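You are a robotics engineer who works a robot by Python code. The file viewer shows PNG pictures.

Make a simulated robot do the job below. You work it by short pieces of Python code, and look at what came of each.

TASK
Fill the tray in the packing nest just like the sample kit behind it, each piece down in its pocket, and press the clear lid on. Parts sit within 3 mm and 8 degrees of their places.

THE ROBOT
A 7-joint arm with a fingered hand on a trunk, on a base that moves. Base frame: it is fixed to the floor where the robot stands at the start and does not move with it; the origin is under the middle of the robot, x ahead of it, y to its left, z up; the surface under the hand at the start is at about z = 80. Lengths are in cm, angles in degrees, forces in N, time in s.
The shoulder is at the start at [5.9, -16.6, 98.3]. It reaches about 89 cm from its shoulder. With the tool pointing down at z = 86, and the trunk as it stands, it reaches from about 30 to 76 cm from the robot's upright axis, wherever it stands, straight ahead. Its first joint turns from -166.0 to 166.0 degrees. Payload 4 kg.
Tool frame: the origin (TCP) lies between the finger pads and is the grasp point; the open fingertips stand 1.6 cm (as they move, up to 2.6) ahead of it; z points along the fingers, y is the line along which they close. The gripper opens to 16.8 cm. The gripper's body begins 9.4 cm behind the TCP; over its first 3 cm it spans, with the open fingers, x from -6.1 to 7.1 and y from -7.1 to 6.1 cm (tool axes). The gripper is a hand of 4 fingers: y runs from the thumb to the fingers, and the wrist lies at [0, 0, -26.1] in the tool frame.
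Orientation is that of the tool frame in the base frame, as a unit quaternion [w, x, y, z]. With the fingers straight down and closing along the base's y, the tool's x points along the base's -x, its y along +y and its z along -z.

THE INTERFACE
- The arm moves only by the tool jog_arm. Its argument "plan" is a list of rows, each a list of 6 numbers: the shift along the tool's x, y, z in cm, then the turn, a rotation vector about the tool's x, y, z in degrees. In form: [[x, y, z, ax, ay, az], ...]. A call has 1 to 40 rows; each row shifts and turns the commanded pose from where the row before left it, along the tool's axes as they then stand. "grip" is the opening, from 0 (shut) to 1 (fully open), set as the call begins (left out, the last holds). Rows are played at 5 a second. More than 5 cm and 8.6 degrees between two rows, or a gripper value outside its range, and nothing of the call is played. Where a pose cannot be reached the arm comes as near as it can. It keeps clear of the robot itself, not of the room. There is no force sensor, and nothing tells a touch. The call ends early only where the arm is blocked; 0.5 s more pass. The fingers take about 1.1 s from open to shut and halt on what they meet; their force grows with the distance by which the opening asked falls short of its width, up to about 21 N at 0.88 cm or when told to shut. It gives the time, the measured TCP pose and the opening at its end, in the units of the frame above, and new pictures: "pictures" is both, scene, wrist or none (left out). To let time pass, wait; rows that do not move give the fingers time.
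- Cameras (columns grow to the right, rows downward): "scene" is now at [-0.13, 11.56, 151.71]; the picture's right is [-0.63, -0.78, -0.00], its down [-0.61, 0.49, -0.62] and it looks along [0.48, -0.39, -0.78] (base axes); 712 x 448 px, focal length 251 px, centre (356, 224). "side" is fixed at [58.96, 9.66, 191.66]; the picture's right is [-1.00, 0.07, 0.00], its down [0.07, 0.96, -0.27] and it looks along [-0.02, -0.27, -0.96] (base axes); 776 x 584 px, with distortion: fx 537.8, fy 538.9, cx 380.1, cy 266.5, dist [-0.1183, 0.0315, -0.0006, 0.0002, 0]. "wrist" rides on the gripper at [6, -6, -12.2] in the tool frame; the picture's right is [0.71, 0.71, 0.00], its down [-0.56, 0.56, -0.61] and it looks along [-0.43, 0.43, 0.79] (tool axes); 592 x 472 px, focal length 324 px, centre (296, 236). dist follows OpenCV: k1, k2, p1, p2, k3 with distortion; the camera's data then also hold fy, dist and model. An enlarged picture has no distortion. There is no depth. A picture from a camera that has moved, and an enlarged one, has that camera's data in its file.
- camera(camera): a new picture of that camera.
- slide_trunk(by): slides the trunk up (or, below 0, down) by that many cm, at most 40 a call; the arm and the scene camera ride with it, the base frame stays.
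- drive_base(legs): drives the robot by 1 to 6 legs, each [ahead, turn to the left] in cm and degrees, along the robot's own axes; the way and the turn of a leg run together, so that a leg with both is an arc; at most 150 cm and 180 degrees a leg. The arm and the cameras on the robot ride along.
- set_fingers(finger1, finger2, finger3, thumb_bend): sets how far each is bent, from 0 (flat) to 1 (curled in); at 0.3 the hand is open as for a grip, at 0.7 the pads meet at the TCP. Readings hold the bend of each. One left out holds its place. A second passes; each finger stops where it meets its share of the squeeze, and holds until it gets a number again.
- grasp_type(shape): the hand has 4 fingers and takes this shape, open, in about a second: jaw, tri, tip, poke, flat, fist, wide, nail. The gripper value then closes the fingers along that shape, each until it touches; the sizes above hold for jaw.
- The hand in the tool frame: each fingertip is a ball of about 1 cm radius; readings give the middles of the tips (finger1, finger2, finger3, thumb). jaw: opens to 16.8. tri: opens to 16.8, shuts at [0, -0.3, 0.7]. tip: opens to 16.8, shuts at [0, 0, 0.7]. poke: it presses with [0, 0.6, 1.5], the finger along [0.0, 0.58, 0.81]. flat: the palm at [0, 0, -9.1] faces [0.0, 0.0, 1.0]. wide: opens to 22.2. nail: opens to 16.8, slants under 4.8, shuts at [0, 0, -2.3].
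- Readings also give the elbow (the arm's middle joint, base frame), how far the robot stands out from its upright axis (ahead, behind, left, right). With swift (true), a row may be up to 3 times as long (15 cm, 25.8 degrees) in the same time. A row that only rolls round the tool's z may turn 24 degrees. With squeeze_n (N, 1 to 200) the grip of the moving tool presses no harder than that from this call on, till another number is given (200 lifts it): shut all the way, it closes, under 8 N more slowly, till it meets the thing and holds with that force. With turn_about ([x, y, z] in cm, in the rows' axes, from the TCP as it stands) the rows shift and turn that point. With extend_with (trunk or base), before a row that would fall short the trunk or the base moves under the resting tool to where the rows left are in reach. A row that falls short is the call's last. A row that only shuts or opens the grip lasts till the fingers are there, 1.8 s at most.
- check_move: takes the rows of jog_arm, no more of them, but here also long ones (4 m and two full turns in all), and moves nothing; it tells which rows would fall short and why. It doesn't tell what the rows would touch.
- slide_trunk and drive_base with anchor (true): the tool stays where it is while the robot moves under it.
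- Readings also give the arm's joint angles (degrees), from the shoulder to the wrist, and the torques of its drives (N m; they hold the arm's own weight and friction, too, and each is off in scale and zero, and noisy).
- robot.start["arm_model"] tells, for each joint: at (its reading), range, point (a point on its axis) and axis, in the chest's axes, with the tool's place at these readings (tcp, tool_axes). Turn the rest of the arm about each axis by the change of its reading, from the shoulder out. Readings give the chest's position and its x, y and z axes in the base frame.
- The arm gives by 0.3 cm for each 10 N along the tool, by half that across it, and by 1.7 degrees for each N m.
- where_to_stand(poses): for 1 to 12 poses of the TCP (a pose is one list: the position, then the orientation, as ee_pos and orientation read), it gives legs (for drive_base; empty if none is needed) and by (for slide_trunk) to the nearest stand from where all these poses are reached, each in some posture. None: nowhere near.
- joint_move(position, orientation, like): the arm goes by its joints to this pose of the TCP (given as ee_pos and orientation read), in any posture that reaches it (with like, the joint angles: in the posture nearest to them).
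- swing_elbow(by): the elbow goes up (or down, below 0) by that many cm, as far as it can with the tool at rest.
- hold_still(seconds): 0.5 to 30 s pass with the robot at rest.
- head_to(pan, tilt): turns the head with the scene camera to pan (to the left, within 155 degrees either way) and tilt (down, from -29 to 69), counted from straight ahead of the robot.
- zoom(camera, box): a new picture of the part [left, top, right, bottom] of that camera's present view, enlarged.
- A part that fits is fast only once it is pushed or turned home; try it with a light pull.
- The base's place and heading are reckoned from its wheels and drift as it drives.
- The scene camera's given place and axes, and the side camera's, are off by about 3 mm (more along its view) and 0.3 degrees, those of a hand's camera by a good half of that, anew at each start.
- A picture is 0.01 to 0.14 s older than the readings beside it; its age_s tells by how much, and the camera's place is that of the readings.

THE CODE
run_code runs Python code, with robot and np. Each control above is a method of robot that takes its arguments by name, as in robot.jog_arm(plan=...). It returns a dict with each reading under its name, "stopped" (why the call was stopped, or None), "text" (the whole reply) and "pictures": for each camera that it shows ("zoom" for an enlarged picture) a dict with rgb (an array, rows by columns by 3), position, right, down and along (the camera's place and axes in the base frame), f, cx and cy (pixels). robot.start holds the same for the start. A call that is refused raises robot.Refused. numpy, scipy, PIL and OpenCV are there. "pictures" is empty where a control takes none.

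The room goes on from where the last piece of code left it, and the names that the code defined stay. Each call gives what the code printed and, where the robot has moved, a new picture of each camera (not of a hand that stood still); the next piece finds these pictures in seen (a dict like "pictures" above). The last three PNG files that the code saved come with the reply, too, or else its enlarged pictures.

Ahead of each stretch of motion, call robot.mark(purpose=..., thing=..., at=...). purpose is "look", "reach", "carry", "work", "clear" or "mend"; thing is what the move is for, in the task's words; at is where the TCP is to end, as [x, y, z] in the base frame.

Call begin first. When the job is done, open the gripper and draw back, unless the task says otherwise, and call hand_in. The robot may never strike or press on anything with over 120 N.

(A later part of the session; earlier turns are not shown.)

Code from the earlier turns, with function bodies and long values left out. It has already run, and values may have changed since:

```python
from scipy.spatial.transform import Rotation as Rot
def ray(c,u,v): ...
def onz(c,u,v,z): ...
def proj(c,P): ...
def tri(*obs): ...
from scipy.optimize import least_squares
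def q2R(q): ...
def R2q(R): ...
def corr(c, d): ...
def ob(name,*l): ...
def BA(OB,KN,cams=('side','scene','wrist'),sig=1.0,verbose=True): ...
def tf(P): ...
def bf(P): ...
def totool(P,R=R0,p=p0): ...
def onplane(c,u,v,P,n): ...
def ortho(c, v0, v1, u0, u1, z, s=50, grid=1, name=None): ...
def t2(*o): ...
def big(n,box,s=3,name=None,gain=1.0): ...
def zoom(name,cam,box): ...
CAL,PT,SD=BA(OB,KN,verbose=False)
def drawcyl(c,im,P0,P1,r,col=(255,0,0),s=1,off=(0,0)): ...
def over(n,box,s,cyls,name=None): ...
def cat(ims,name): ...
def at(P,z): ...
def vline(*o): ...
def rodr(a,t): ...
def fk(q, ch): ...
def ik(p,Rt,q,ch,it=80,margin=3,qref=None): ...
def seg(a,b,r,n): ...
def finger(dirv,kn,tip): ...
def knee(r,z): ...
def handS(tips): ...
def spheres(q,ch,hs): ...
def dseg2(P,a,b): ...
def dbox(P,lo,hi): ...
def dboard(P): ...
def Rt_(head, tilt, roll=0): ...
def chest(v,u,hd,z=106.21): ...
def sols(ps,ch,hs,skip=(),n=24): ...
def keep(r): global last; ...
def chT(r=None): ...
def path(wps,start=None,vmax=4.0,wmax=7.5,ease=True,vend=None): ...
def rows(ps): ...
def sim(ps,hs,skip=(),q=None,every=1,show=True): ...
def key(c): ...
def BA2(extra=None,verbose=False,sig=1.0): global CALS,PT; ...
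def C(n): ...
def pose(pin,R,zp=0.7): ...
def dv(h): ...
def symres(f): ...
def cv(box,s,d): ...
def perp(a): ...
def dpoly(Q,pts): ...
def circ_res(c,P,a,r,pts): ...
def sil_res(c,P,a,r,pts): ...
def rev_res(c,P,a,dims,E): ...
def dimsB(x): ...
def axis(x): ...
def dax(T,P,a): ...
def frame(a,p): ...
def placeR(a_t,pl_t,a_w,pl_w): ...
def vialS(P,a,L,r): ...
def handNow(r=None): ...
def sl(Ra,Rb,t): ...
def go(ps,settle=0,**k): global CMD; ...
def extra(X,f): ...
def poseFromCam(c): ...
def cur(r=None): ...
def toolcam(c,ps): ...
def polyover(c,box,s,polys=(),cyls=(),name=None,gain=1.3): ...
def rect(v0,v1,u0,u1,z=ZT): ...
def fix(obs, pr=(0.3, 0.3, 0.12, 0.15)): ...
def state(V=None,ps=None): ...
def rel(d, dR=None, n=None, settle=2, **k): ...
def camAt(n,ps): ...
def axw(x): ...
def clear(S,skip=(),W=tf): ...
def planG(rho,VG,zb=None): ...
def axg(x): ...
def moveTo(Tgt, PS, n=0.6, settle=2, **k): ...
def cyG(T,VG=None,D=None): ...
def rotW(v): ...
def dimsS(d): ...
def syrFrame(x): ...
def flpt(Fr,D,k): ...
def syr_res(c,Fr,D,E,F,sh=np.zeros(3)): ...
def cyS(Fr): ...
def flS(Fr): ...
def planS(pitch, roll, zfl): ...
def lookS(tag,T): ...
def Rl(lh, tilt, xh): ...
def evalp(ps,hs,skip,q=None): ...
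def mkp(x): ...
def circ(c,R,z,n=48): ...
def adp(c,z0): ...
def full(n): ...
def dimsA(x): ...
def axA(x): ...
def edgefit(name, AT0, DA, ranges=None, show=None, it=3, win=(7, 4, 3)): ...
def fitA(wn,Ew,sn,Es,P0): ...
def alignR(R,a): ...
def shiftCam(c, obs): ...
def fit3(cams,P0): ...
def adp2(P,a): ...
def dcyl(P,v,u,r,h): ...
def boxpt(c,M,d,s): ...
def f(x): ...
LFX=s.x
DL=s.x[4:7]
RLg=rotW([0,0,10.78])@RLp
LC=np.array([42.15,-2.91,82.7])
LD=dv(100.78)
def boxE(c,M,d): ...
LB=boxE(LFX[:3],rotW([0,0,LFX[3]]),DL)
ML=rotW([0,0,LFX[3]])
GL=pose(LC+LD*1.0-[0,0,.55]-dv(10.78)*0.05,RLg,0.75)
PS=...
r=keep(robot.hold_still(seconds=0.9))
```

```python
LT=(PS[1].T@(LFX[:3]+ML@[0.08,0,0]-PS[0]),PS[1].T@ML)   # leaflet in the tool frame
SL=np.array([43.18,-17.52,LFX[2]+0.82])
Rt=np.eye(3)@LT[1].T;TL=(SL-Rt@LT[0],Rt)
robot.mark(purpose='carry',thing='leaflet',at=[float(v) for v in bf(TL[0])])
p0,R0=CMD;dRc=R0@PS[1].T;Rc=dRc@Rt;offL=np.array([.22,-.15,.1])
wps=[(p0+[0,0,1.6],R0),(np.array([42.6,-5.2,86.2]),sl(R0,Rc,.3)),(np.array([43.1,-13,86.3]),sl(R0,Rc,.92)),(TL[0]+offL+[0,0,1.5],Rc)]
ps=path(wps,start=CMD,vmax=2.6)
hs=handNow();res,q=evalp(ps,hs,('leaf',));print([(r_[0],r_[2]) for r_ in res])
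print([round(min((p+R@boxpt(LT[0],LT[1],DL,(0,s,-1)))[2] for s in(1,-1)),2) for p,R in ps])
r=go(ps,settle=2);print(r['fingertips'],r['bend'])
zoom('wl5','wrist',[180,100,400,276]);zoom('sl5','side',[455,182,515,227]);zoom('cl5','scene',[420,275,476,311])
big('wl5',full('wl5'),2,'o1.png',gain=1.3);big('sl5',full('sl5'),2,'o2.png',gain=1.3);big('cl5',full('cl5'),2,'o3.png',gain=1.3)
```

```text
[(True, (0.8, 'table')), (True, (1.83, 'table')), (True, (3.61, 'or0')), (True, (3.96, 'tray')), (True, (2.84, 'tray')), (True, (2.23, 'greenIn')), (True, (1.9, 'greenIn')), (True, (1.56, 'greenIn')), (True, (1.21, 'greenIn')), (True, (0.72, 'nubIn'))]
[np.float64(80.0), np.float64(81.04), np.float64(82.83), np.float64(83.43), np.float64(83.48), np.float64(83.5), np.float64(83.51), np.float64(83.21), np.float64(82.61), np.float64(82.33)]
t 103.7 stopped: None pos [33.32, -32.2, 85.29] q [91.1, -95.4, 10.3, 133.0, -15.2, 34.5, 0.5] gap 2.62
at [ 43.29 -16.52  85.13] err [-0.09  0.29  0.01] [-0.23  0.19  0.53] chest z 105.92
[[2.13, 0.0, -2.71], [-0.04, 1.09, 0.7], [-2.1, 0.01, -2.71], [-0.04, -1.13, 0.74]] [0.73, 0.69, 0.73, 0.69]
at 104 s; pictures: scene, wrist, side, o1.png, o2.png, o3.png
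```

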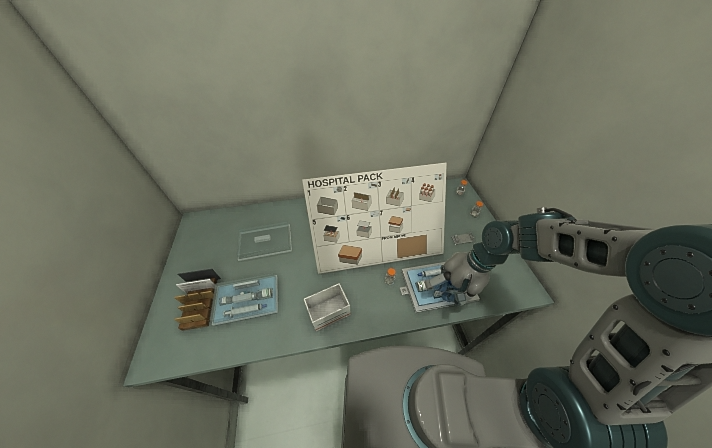

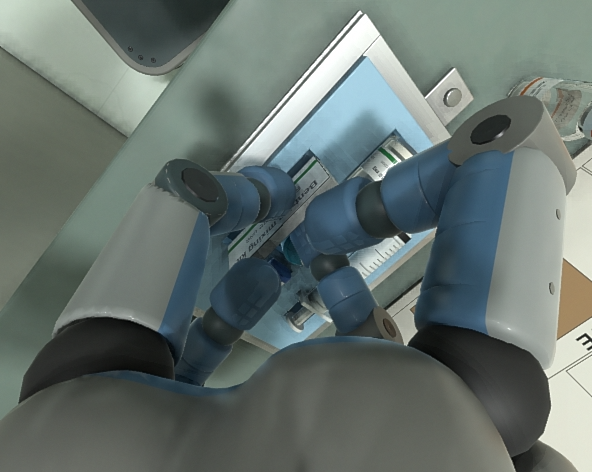

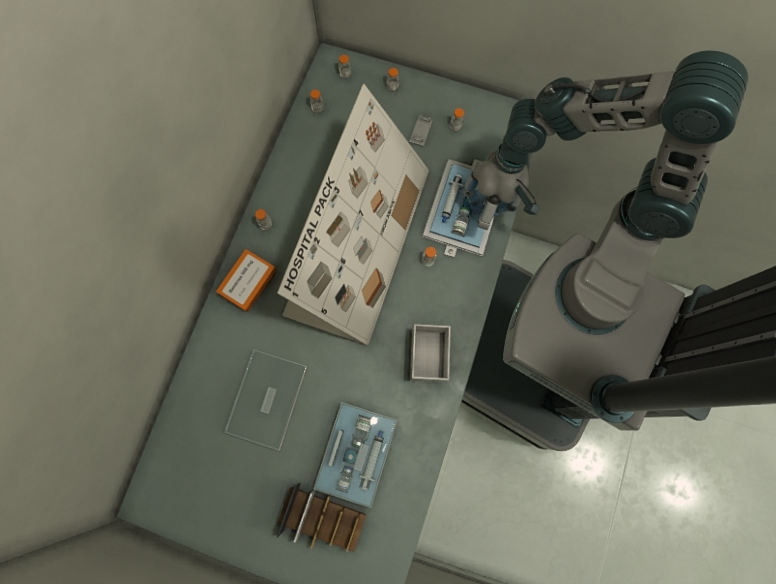

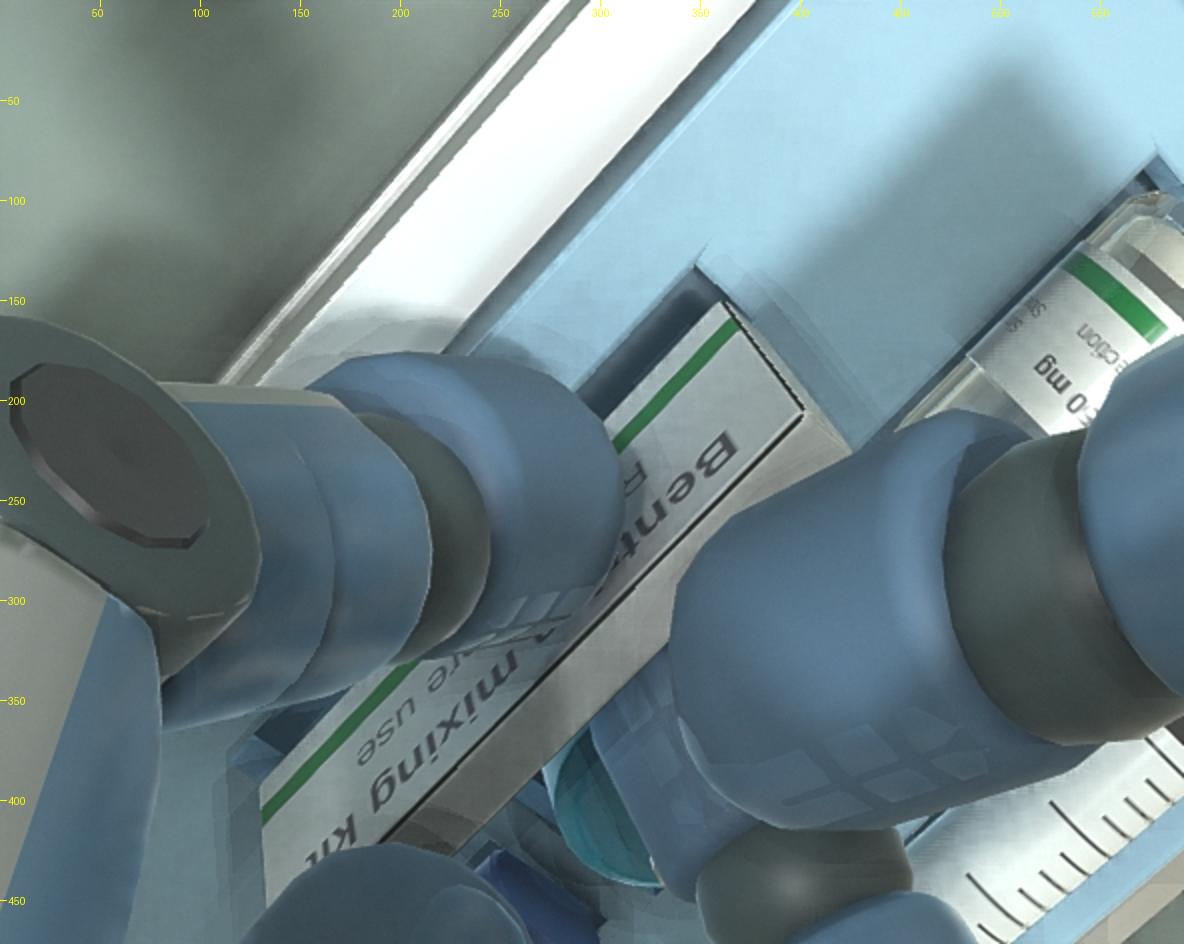

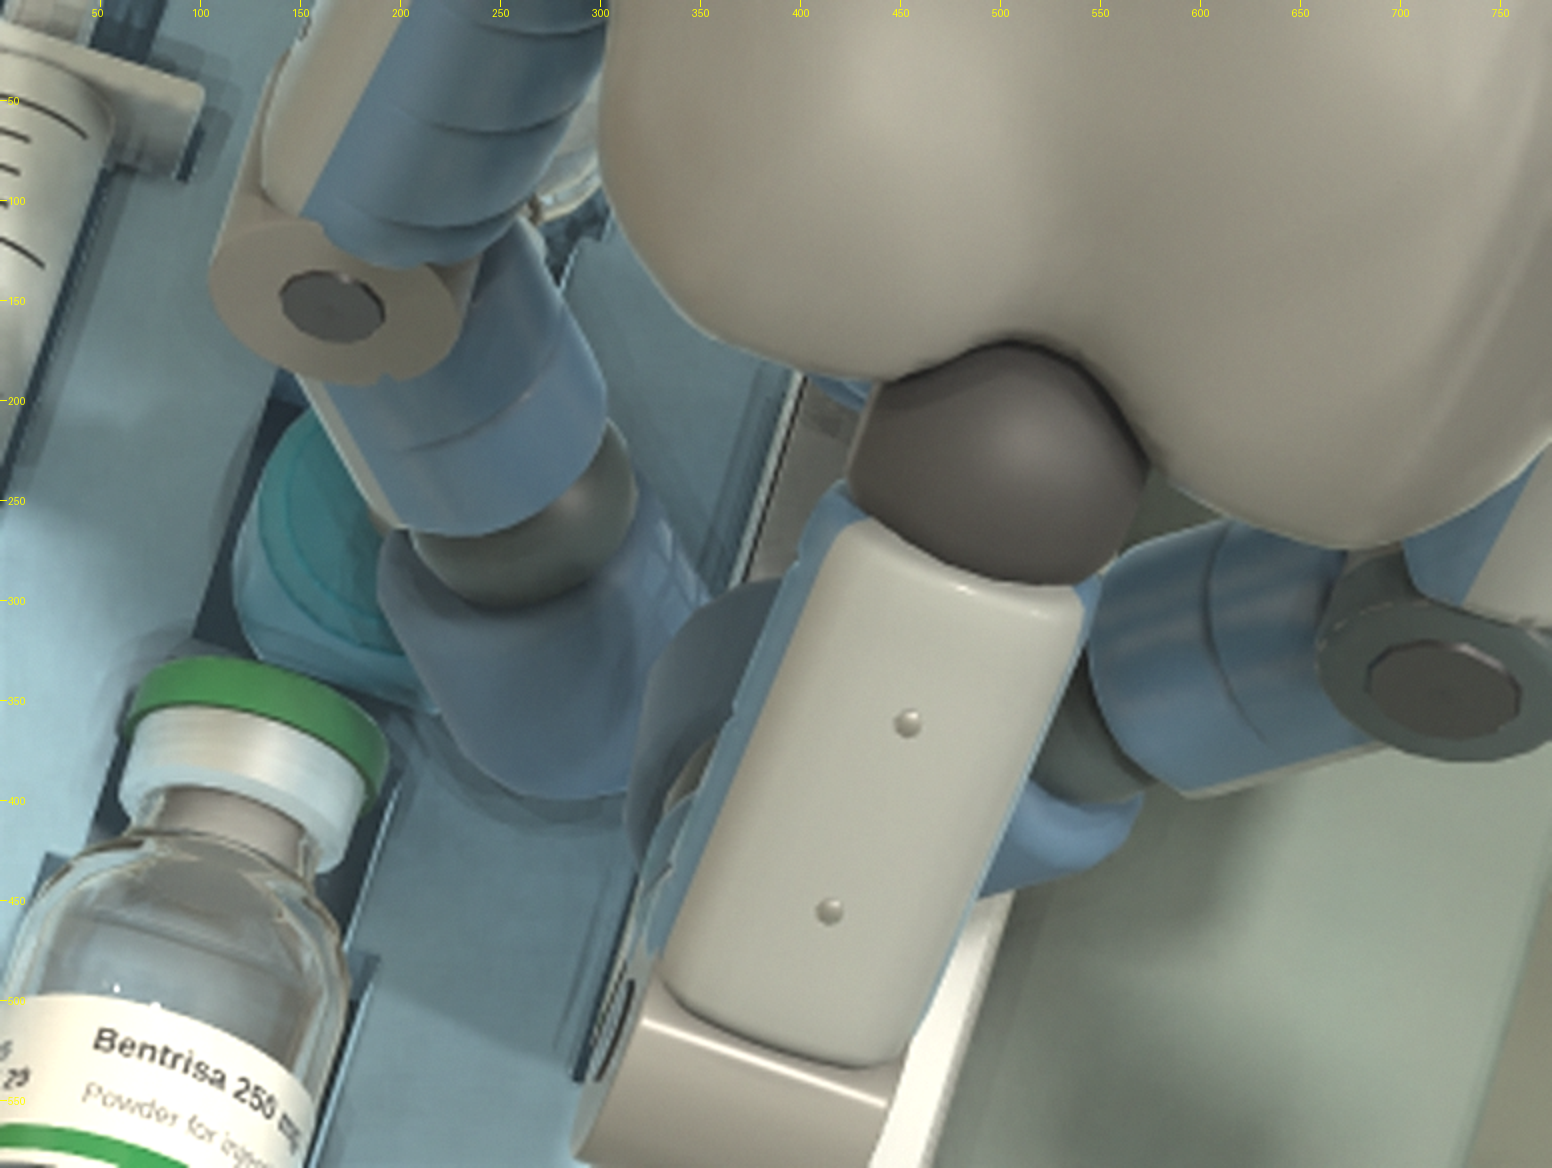

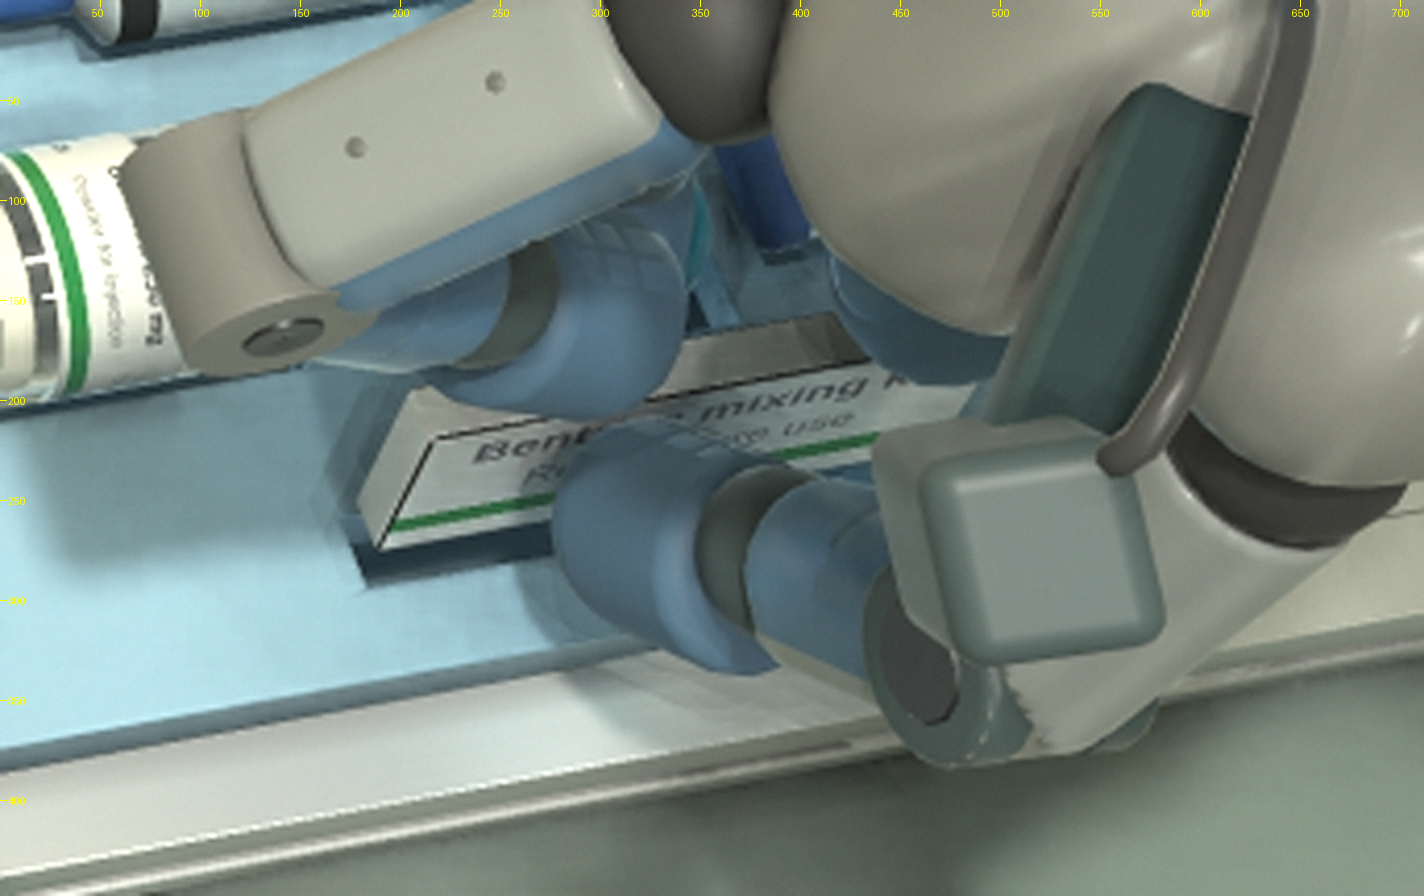

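```python
zoom('wl5b','wrist',[340,30,490,150]);big('wl5b',full('wl5b'),2,'o1.png',gain=1.2)
zoom('wl5c','wrist',[205,215,285,279]);big('wl5c',full('wl5c'),2,'o2.png',gain=2.2)
```

```text
at 104 s; pictures: o1.png, o2.png
```

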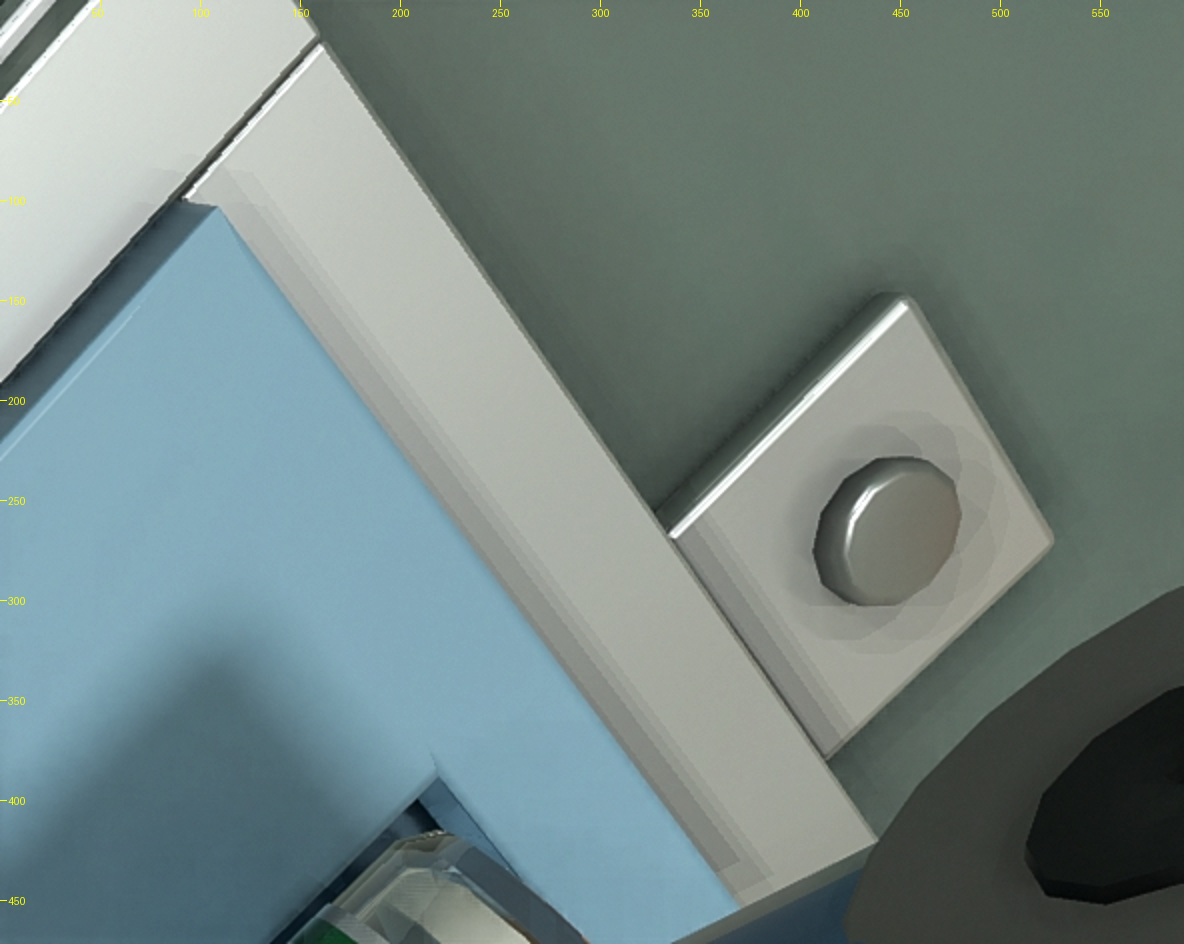

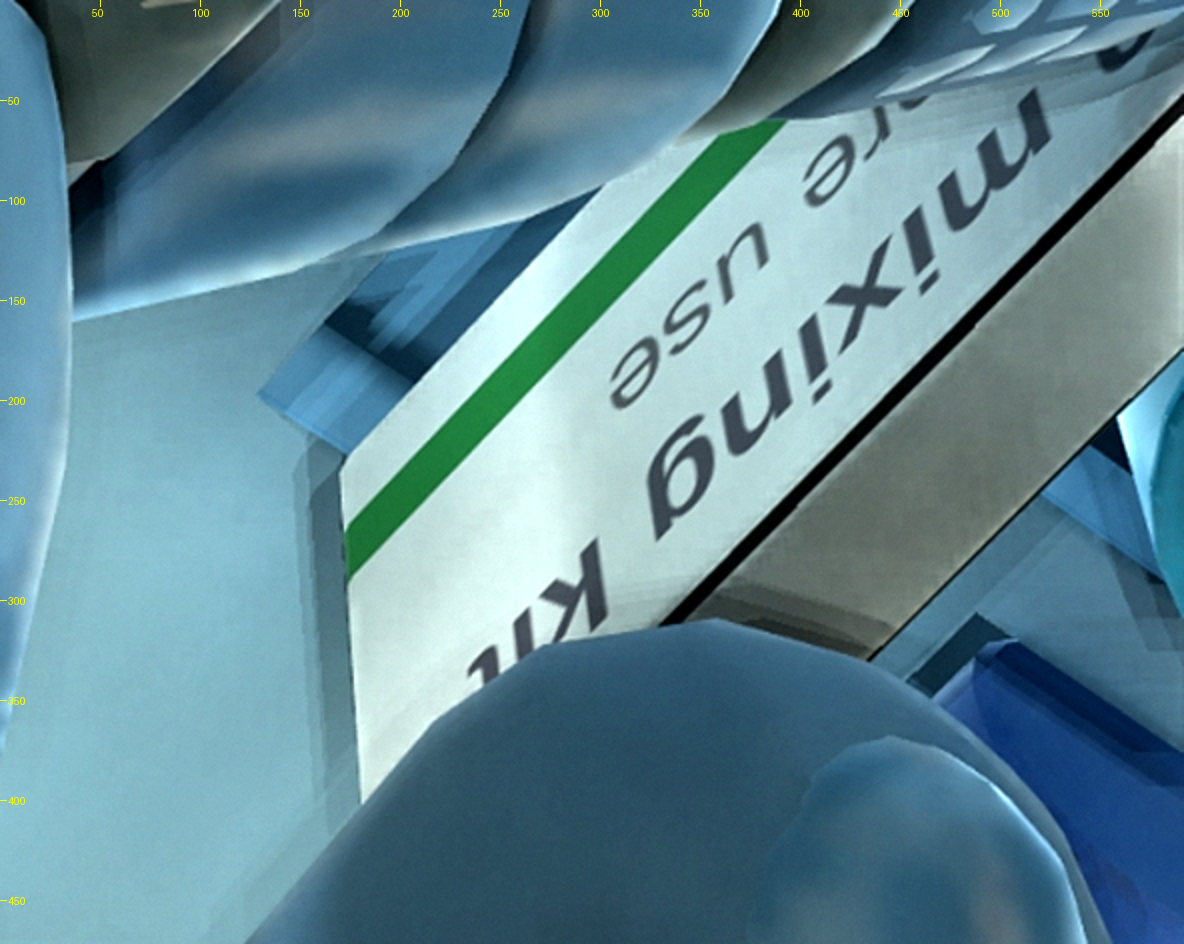

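```python
PS=fix([('wl5b','C',109,103.5),('wl5b','pg2',219,387.5),('wl5b','bolt2',451.5,265),('wl5','pl2',348,132.5),('wl5c','pl3',129,197),('wl5c','pn2',488.5,306)],pr=(.3,.3,.2,.2))
print(PS[0],PS[0]-CMD[0])
cams={'wl5':camAt('wl5',PS),'wl5c':camAt('wl5c',PS),'cl5':shiftCam(C('cl5'),[(tf(PT['pl2']),184,294.5)]),'sl5':shiftCam(C('sl5'),[(tf(PT['pl1']),574/2,1081/2)])}
LP=[('wl5',(-1,1,-1),724,302),('wl5',(-1,1,1),804,410),('wl5c',(-1,-1,-1),341,463),('cl5',(-1,1,1),434,440),('cl5',(1,1,1),414,385),('cl5',(-1,1,-1),379,550),('cl5',(1,1,-1),357,500)]
LE=[('wl5c',(-1,-1,1),(-1,1,1),[(670,622),(1180,105)]),('wl5c',(1,-1,1),(1,1,1),[(870,658),(1180,352)]),('wl5c',(-1,-1,-1),(-1,1,-1),[(600,187)]),('wl5c',(-1,-1,-1),(-1,-1,1),[(362,800)]),
('cl5',(-1,-1,1),(-1,1,1),[(870,359)]),('cl5',(1,-1,1),(1,1,1),[(835,312)]),('sl5',(1,-1,1),(1,1,1),[(803,378),(748,575)])]
def fitL(cams,LP,LE,x0,freeH=True):
    def f(x):
        M=rotW(x[3:6]);d=np.array([DL[0],DL[1],x[6]]);g=lambda s:bf(boxpt(x[:3],M,d,s))
        r=[proj(cams[n],g(s))[0]-[u/2,v/2] for n,s,u,v in LP]
        for n,s1,s2,pts in LE:
            a,b=proj(cams[n],np.array([g(s1),g(s2)]));e=(b-a)/np.linalg.norm(b-a)
            r.append(np.array([(np.array(p)/2-a)@[-e[1],e[0]] for p in pts]))
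        r.append([(x[6]-2.65)/.05]);return np.concatenate(r)
    s=least_squares(f,x0,loss='soft_l1');print(s.x,s.fun.round(1));x=s.x;M=rotW(x[3:6]);d=np.array([DL[0],DL[1],x[6]])
    print('bottom ends',boxpt(x[:3],M,d,(0,1,-1)),boxpt(x[:3],M,d,(0,-1,-1)));return x[:3],M,d
cL,MLh,dL=fitL(cams,LP,LE,np.r_[SL+[0,0,1.5],0,0,0,2.65])
LT=(PS[1].T@(cL-PS[0]),PS[1].T@MLh)
```

```text
fix [ 0.05 -0.1  -0.03 -0.03  0.19 -0.  ] res [ 1.2  0.6  0.2  1.5 -0.9 -2.4 -0.4 -0.5  1.1 -0.6 -1.5  1. ]
[ 43.34 -16.61  85.1 ] [-0.04  0.2  -0.02]
shift [0.9 2.3]
shift [2.6 3. ]
[ 43.33 -17.44  83.74   0.98   2.61   0.55   2.72] [-0.9 -1.6  1.   2.   0.1  0.1  0.5 -0.9 -0.5  1.9 -0.4  0.   0.2  0.6 -0.6 -2.   1.7  1.6 -1.4 -0.1  0.5  0.7  1.2 -0.7  1.5]
bottom ends [ 43.23 -13.96  82.44] [ 43.3  -20.88  82.32]
at 104 s; pictures: none, as the robot has not moved
```

```python
Rt=np.eye(3)@LT[1].T
T1=(np.array([43.185,-17.515,81.97+dL[2]/2])-Rt@LT[0],Rt)
r=moveTo(T1,PS,n=0.25,settle=2);print(r['fingertips'],r['bend'])
zoom('wl6','wrist',[270,125,350,189]);zoom('wl6b','wrist',[340,30,490,150]);zoom('wl6c','wrist',[205,215,285,279]);zoom('cl6','scene',[425,285,453,303])
cat([big('wl6',full('wl6'),1,gain=1.5),big('wl6c',full('wl6c'),1,gain=2.2)],'o1.png')
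cat([big('wl6b',full('wl6b'),1,gain=1.2),big('cl6',full('cl6'),1,gain=1.5)],'o2.png')
```

```text
t 104.9 stopped: None pos [33.13, -32.24, 84.69] q [92.4, -97.4, 9.0, 136.0, -13.6, 30.0, 0.2] gap 2.62
at [ 42.84 -16.72  84.62] err [-0.35  0.14 -0.08] [-0.27  0.21  0.08] chest z 105.92
[[2.13, 0.0, -2.71], [-0.04, 1.09, 0.7], [-2.1, 0.01, -2.71], [-0.04, -1.13, 0.74]] [0.73, 0.69, 0.73, 0.69]
at 105 s; pictures: scene, wrist, side, o1.png, o2.png
```

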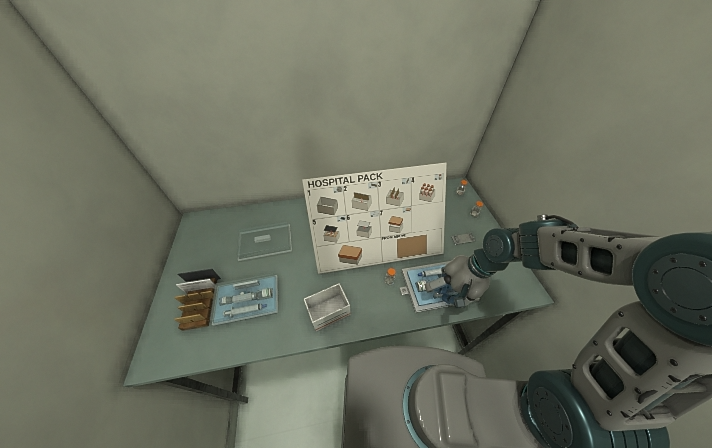

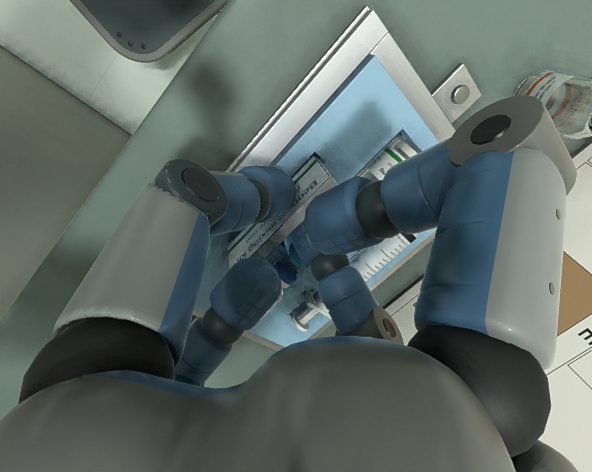

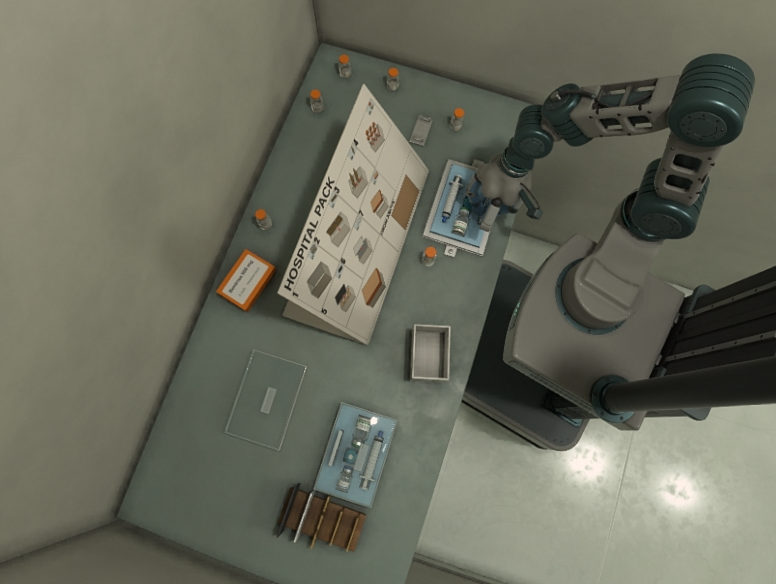

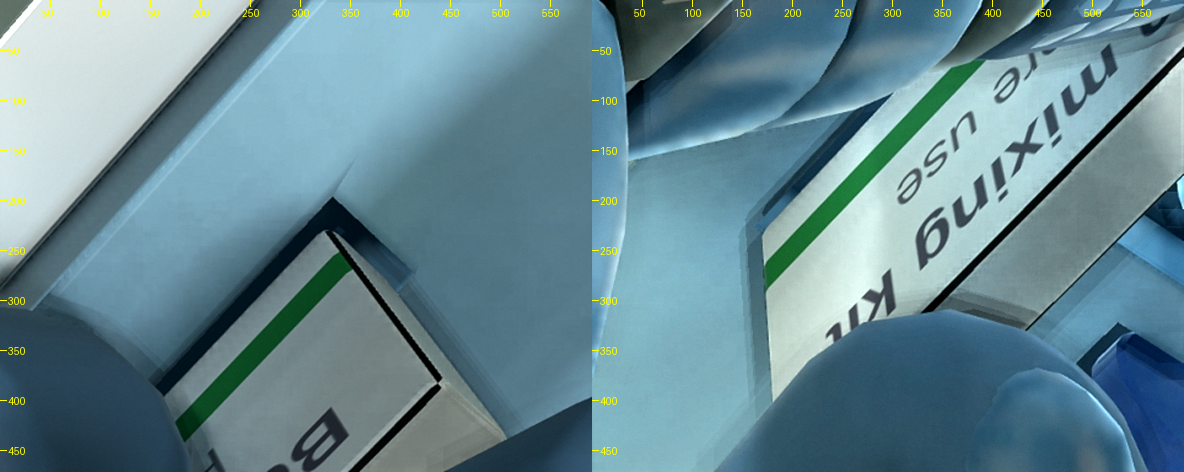

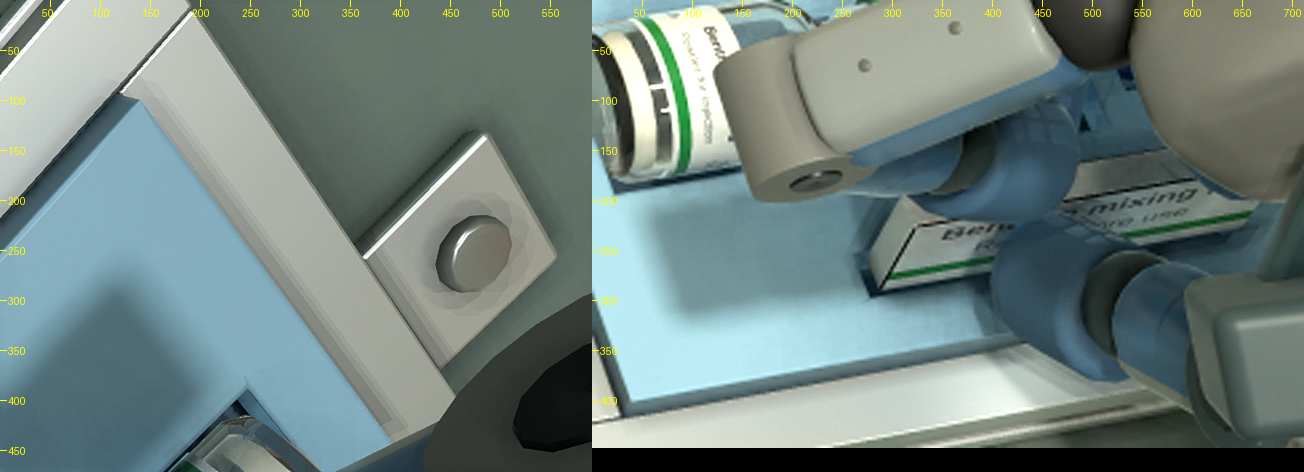

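```python
PS=fix([('wl6b','C',139.5,100),('wl6b','pg2',246,388),('wl6b','bolt2',481,252),('wl6','pl2',333,197),('wl6','pl1',418,272),('wl6c','pl3',157,217),('wl6c','pn2',528,321)],pr=(.3,.3,.2,.2))
print(PS[0],PS[0]-CMD[0])
c_=PS[0]+PS[1]@LT[0];M_=PS[1]@LT[1];print(c_,Rot.from_matrix(M_).as_rotvec(degrees=True),boxpt(c_,M_,dL,(0,1,-1)),boxpt(c_,M_,dL,(0,-1,-1)))
slot=[rect(42.76,43.61,-21.1,-13.93)]
cat([polyover(camAt('wl6',PS),[200,120,520,440],3,slot+boxE(c_,M_,dL),gain=1.8),polyover(camAt('wl6c',PS),[100,100,340,400],3,slot+boxE(c_,M_,dL),gain=2.5)],'o1.png')
polyover(C('cl6'),[230,130,700,330],3,slot+boxE(c_,M_,dL),name='o2.png',gain=1.5)
```

```text
fix [ 0.22  0.01  0.05 -0.1   0.23  0.24] res [ 3.   0.9  1.7  1.7  0.7  0.6 -0.1 -2.9 -4.6 -1.8  6.6  4.3 -5.1 -1. ]
[ 43.06 -16.71  84.68] [-0.12  0.15 -0.02]
[ 43.1  -17.57  83.33] [-0.09  0.05 -0.19] [ 43.11 -14.11  81.96] [ 43.08 -21.03  81.97]
at 105 s; pictures: o1.png, o2.png
```

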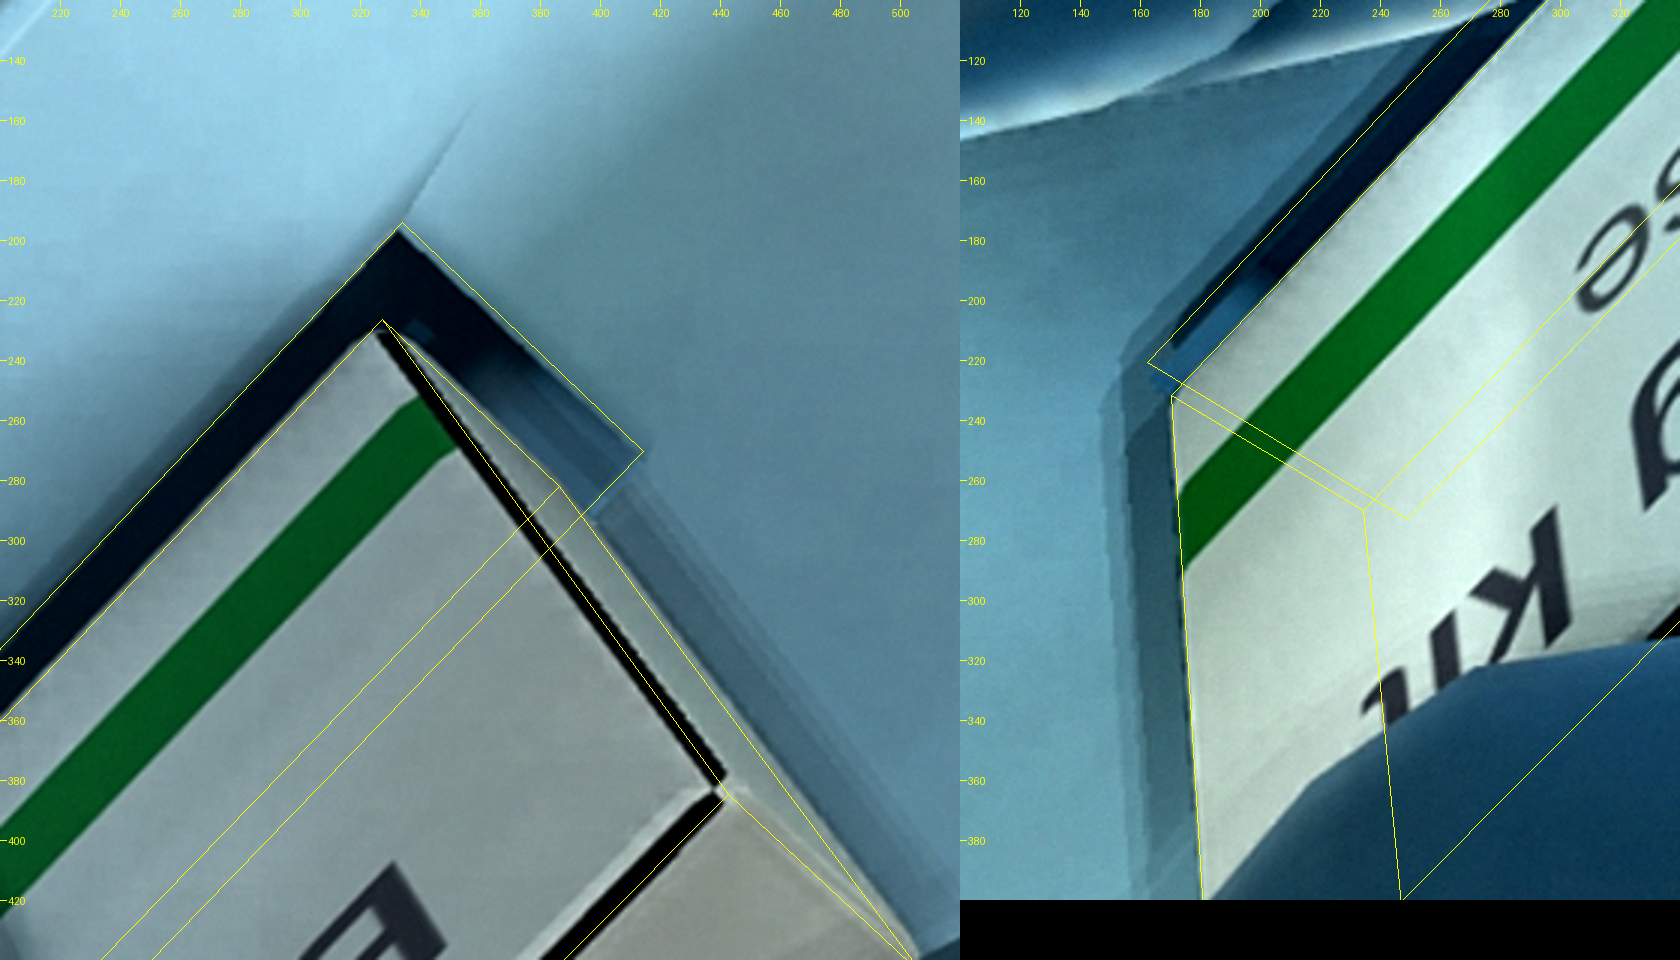

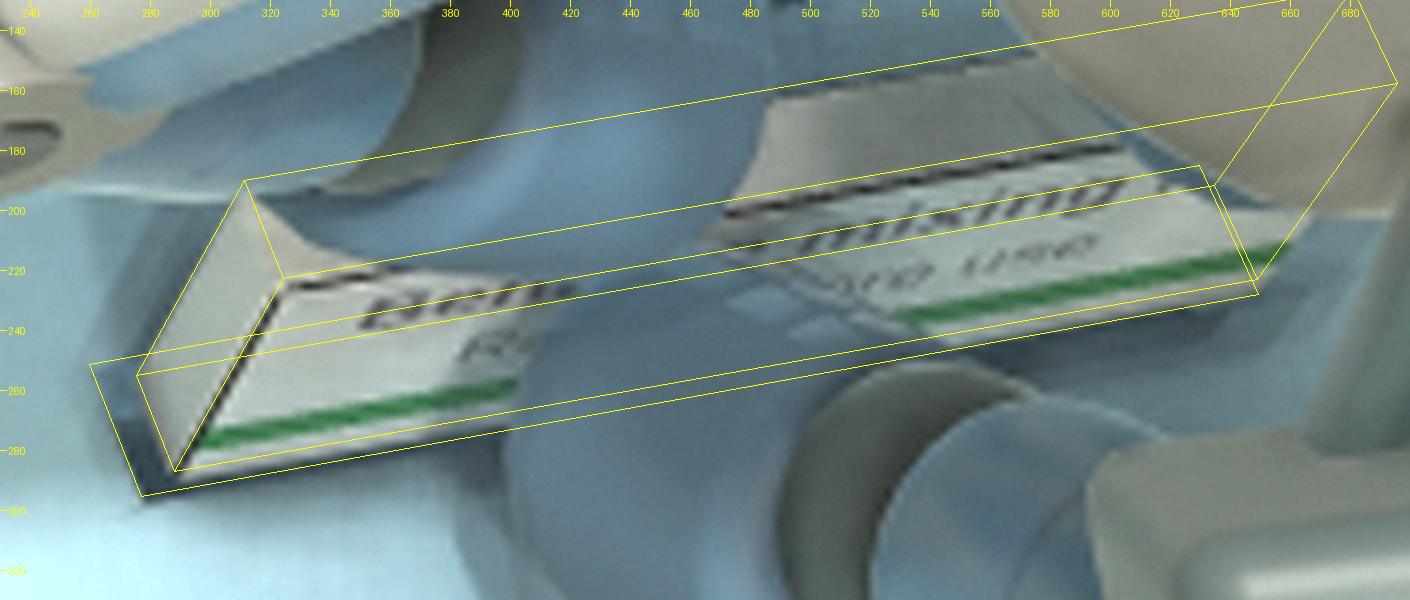

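```python
p,R=CMD
ps=[CMD,(p+[0.08,0.05,-0.06],R),(p+[0.085,0.055,-0.2],R),(p+[0.085,0.055,-0.42],R),(p+[0.085,0.055,-0.64],R),(p+[0.085,0.055,-0.78],R)]
r=go(ps,settle=1);print(r['fingertips'],r['bend'])
zoom('wl7','wrist',[270,125,350,189]);zoom('wl7b','wrist',[340,30,490,150]);zoom('wl7c','wrist',[205,215,285,279]);zoom('cl7','scene',[425,285,453,303])
cat([big('wl7',full('wl7'),1,gain=1.5),big('wl7c',full('wl7c'),1,gain=2.2)],'o1.png')
cat([big('wl7b',full('wl7b'),1,gain=1.2),big('cl7',full('cl7'),1,gain=1.5)],'o2.png')
```

```text
t 106.3 stopped: None pos [33.21, -32.02, 83.87] q [92.0, -97.5, 10.3, 136.3, -13.3, 28.3, 0.3] gap 2.61
at [ 42.85 -16.47  84.  ] err [-0.42  0.33  0.08] [-0.37  0.31  0.13] chest z 105.92
[[2.13, 0.0, -2.71], [-0.04, 1.09, 0.7], [-2.1, 0.01, -2.71], [-0.04, -1.13, 0.74]] [0.73, 0.69, 0.73, 0.69]
at 106 s; pictures: scene, wrist, side, o1.png, o2.png
```

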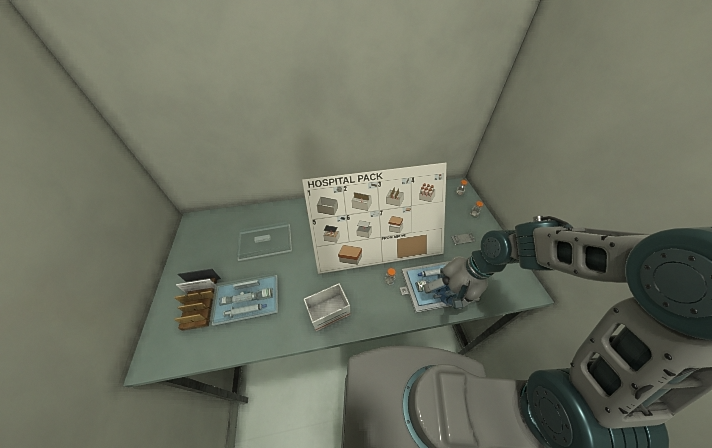

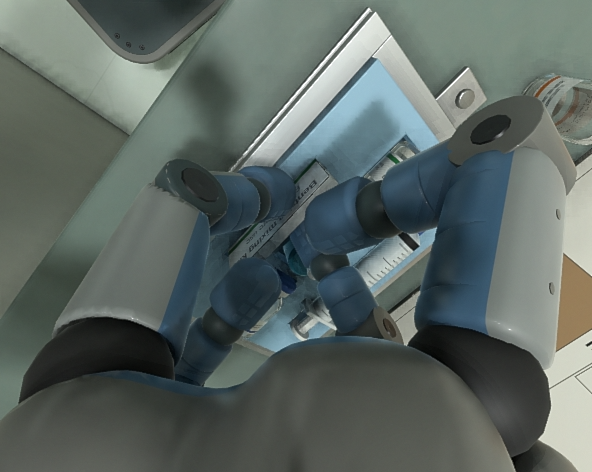

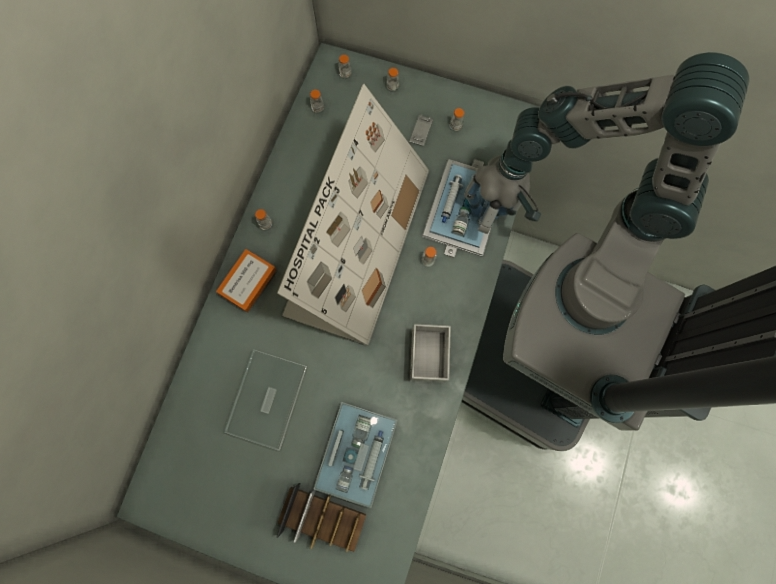

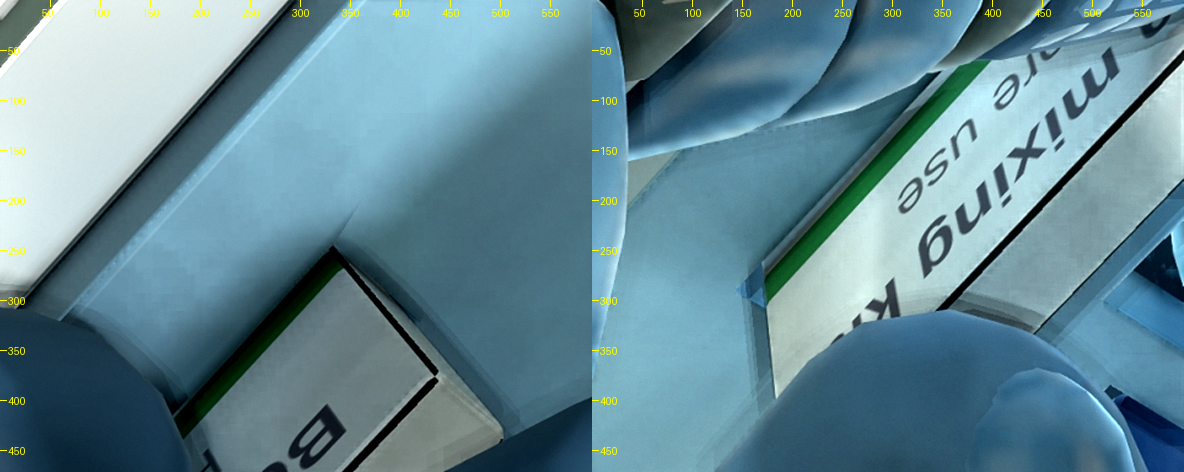

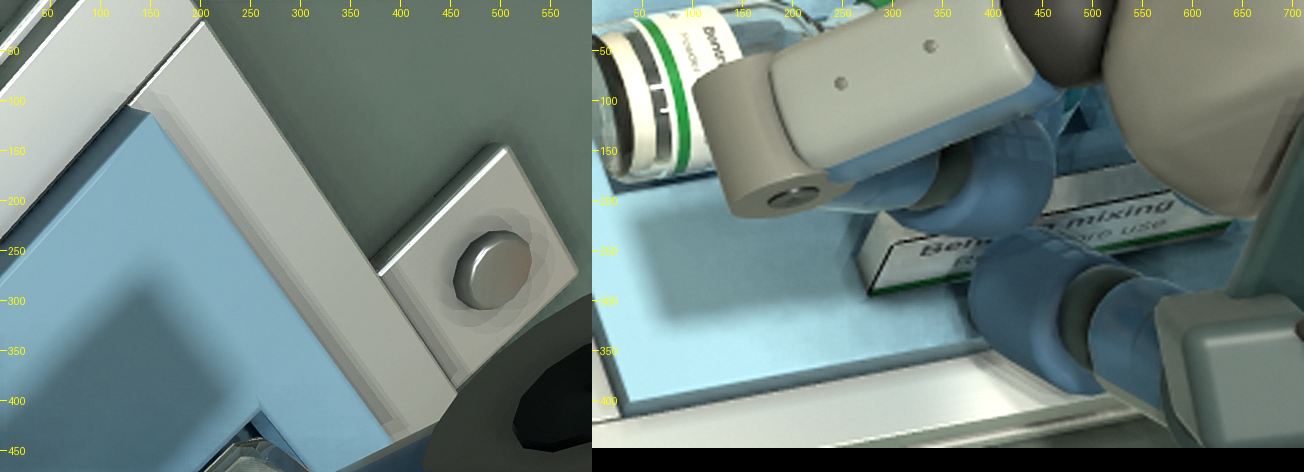

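```python
robot.mark(purpose='clear',thing='leaflet',at=[float(v) for v in bf(CMD[0]+[0,0,3])])
r=keep(robot.set_fingers(finger2=0.668,thumb_bend=0.66));print(r['fingertips'],r['bend'])
zoom('wl8','wrist',[200,110,400,270]);zoom('cl8','scene',[425,285,453,303])
seatL=boxE(np.array([43.185,-17.515,80.92+1.36]),np.eye(3),dL)
polyover(C('wl8'),full('wl8'),2,[],name='o1.png',gain=1.5)
polyover(C('cl8'),[200,130,700,330],3,slot+seatL[:1],name='o2.png',gain=1.5)
```

```text
t 107.5 stopped: None pos [33.22, -32.02, 83.9] q [92.0, -97.5, 10.2, 136.3, -13.4, 28.4, 0.3] gap 2.82
[[2.13, 0.0, -2.71], [0.04, 1.71, 0.69], [-2.1, 0.01, -2.71], [-0.07, -1.78, 0.72]] [0.73, 0.66, 0.73, 0.66]
at 107 s; pictures: scene, wrist, side, o1.png, o2.png
```

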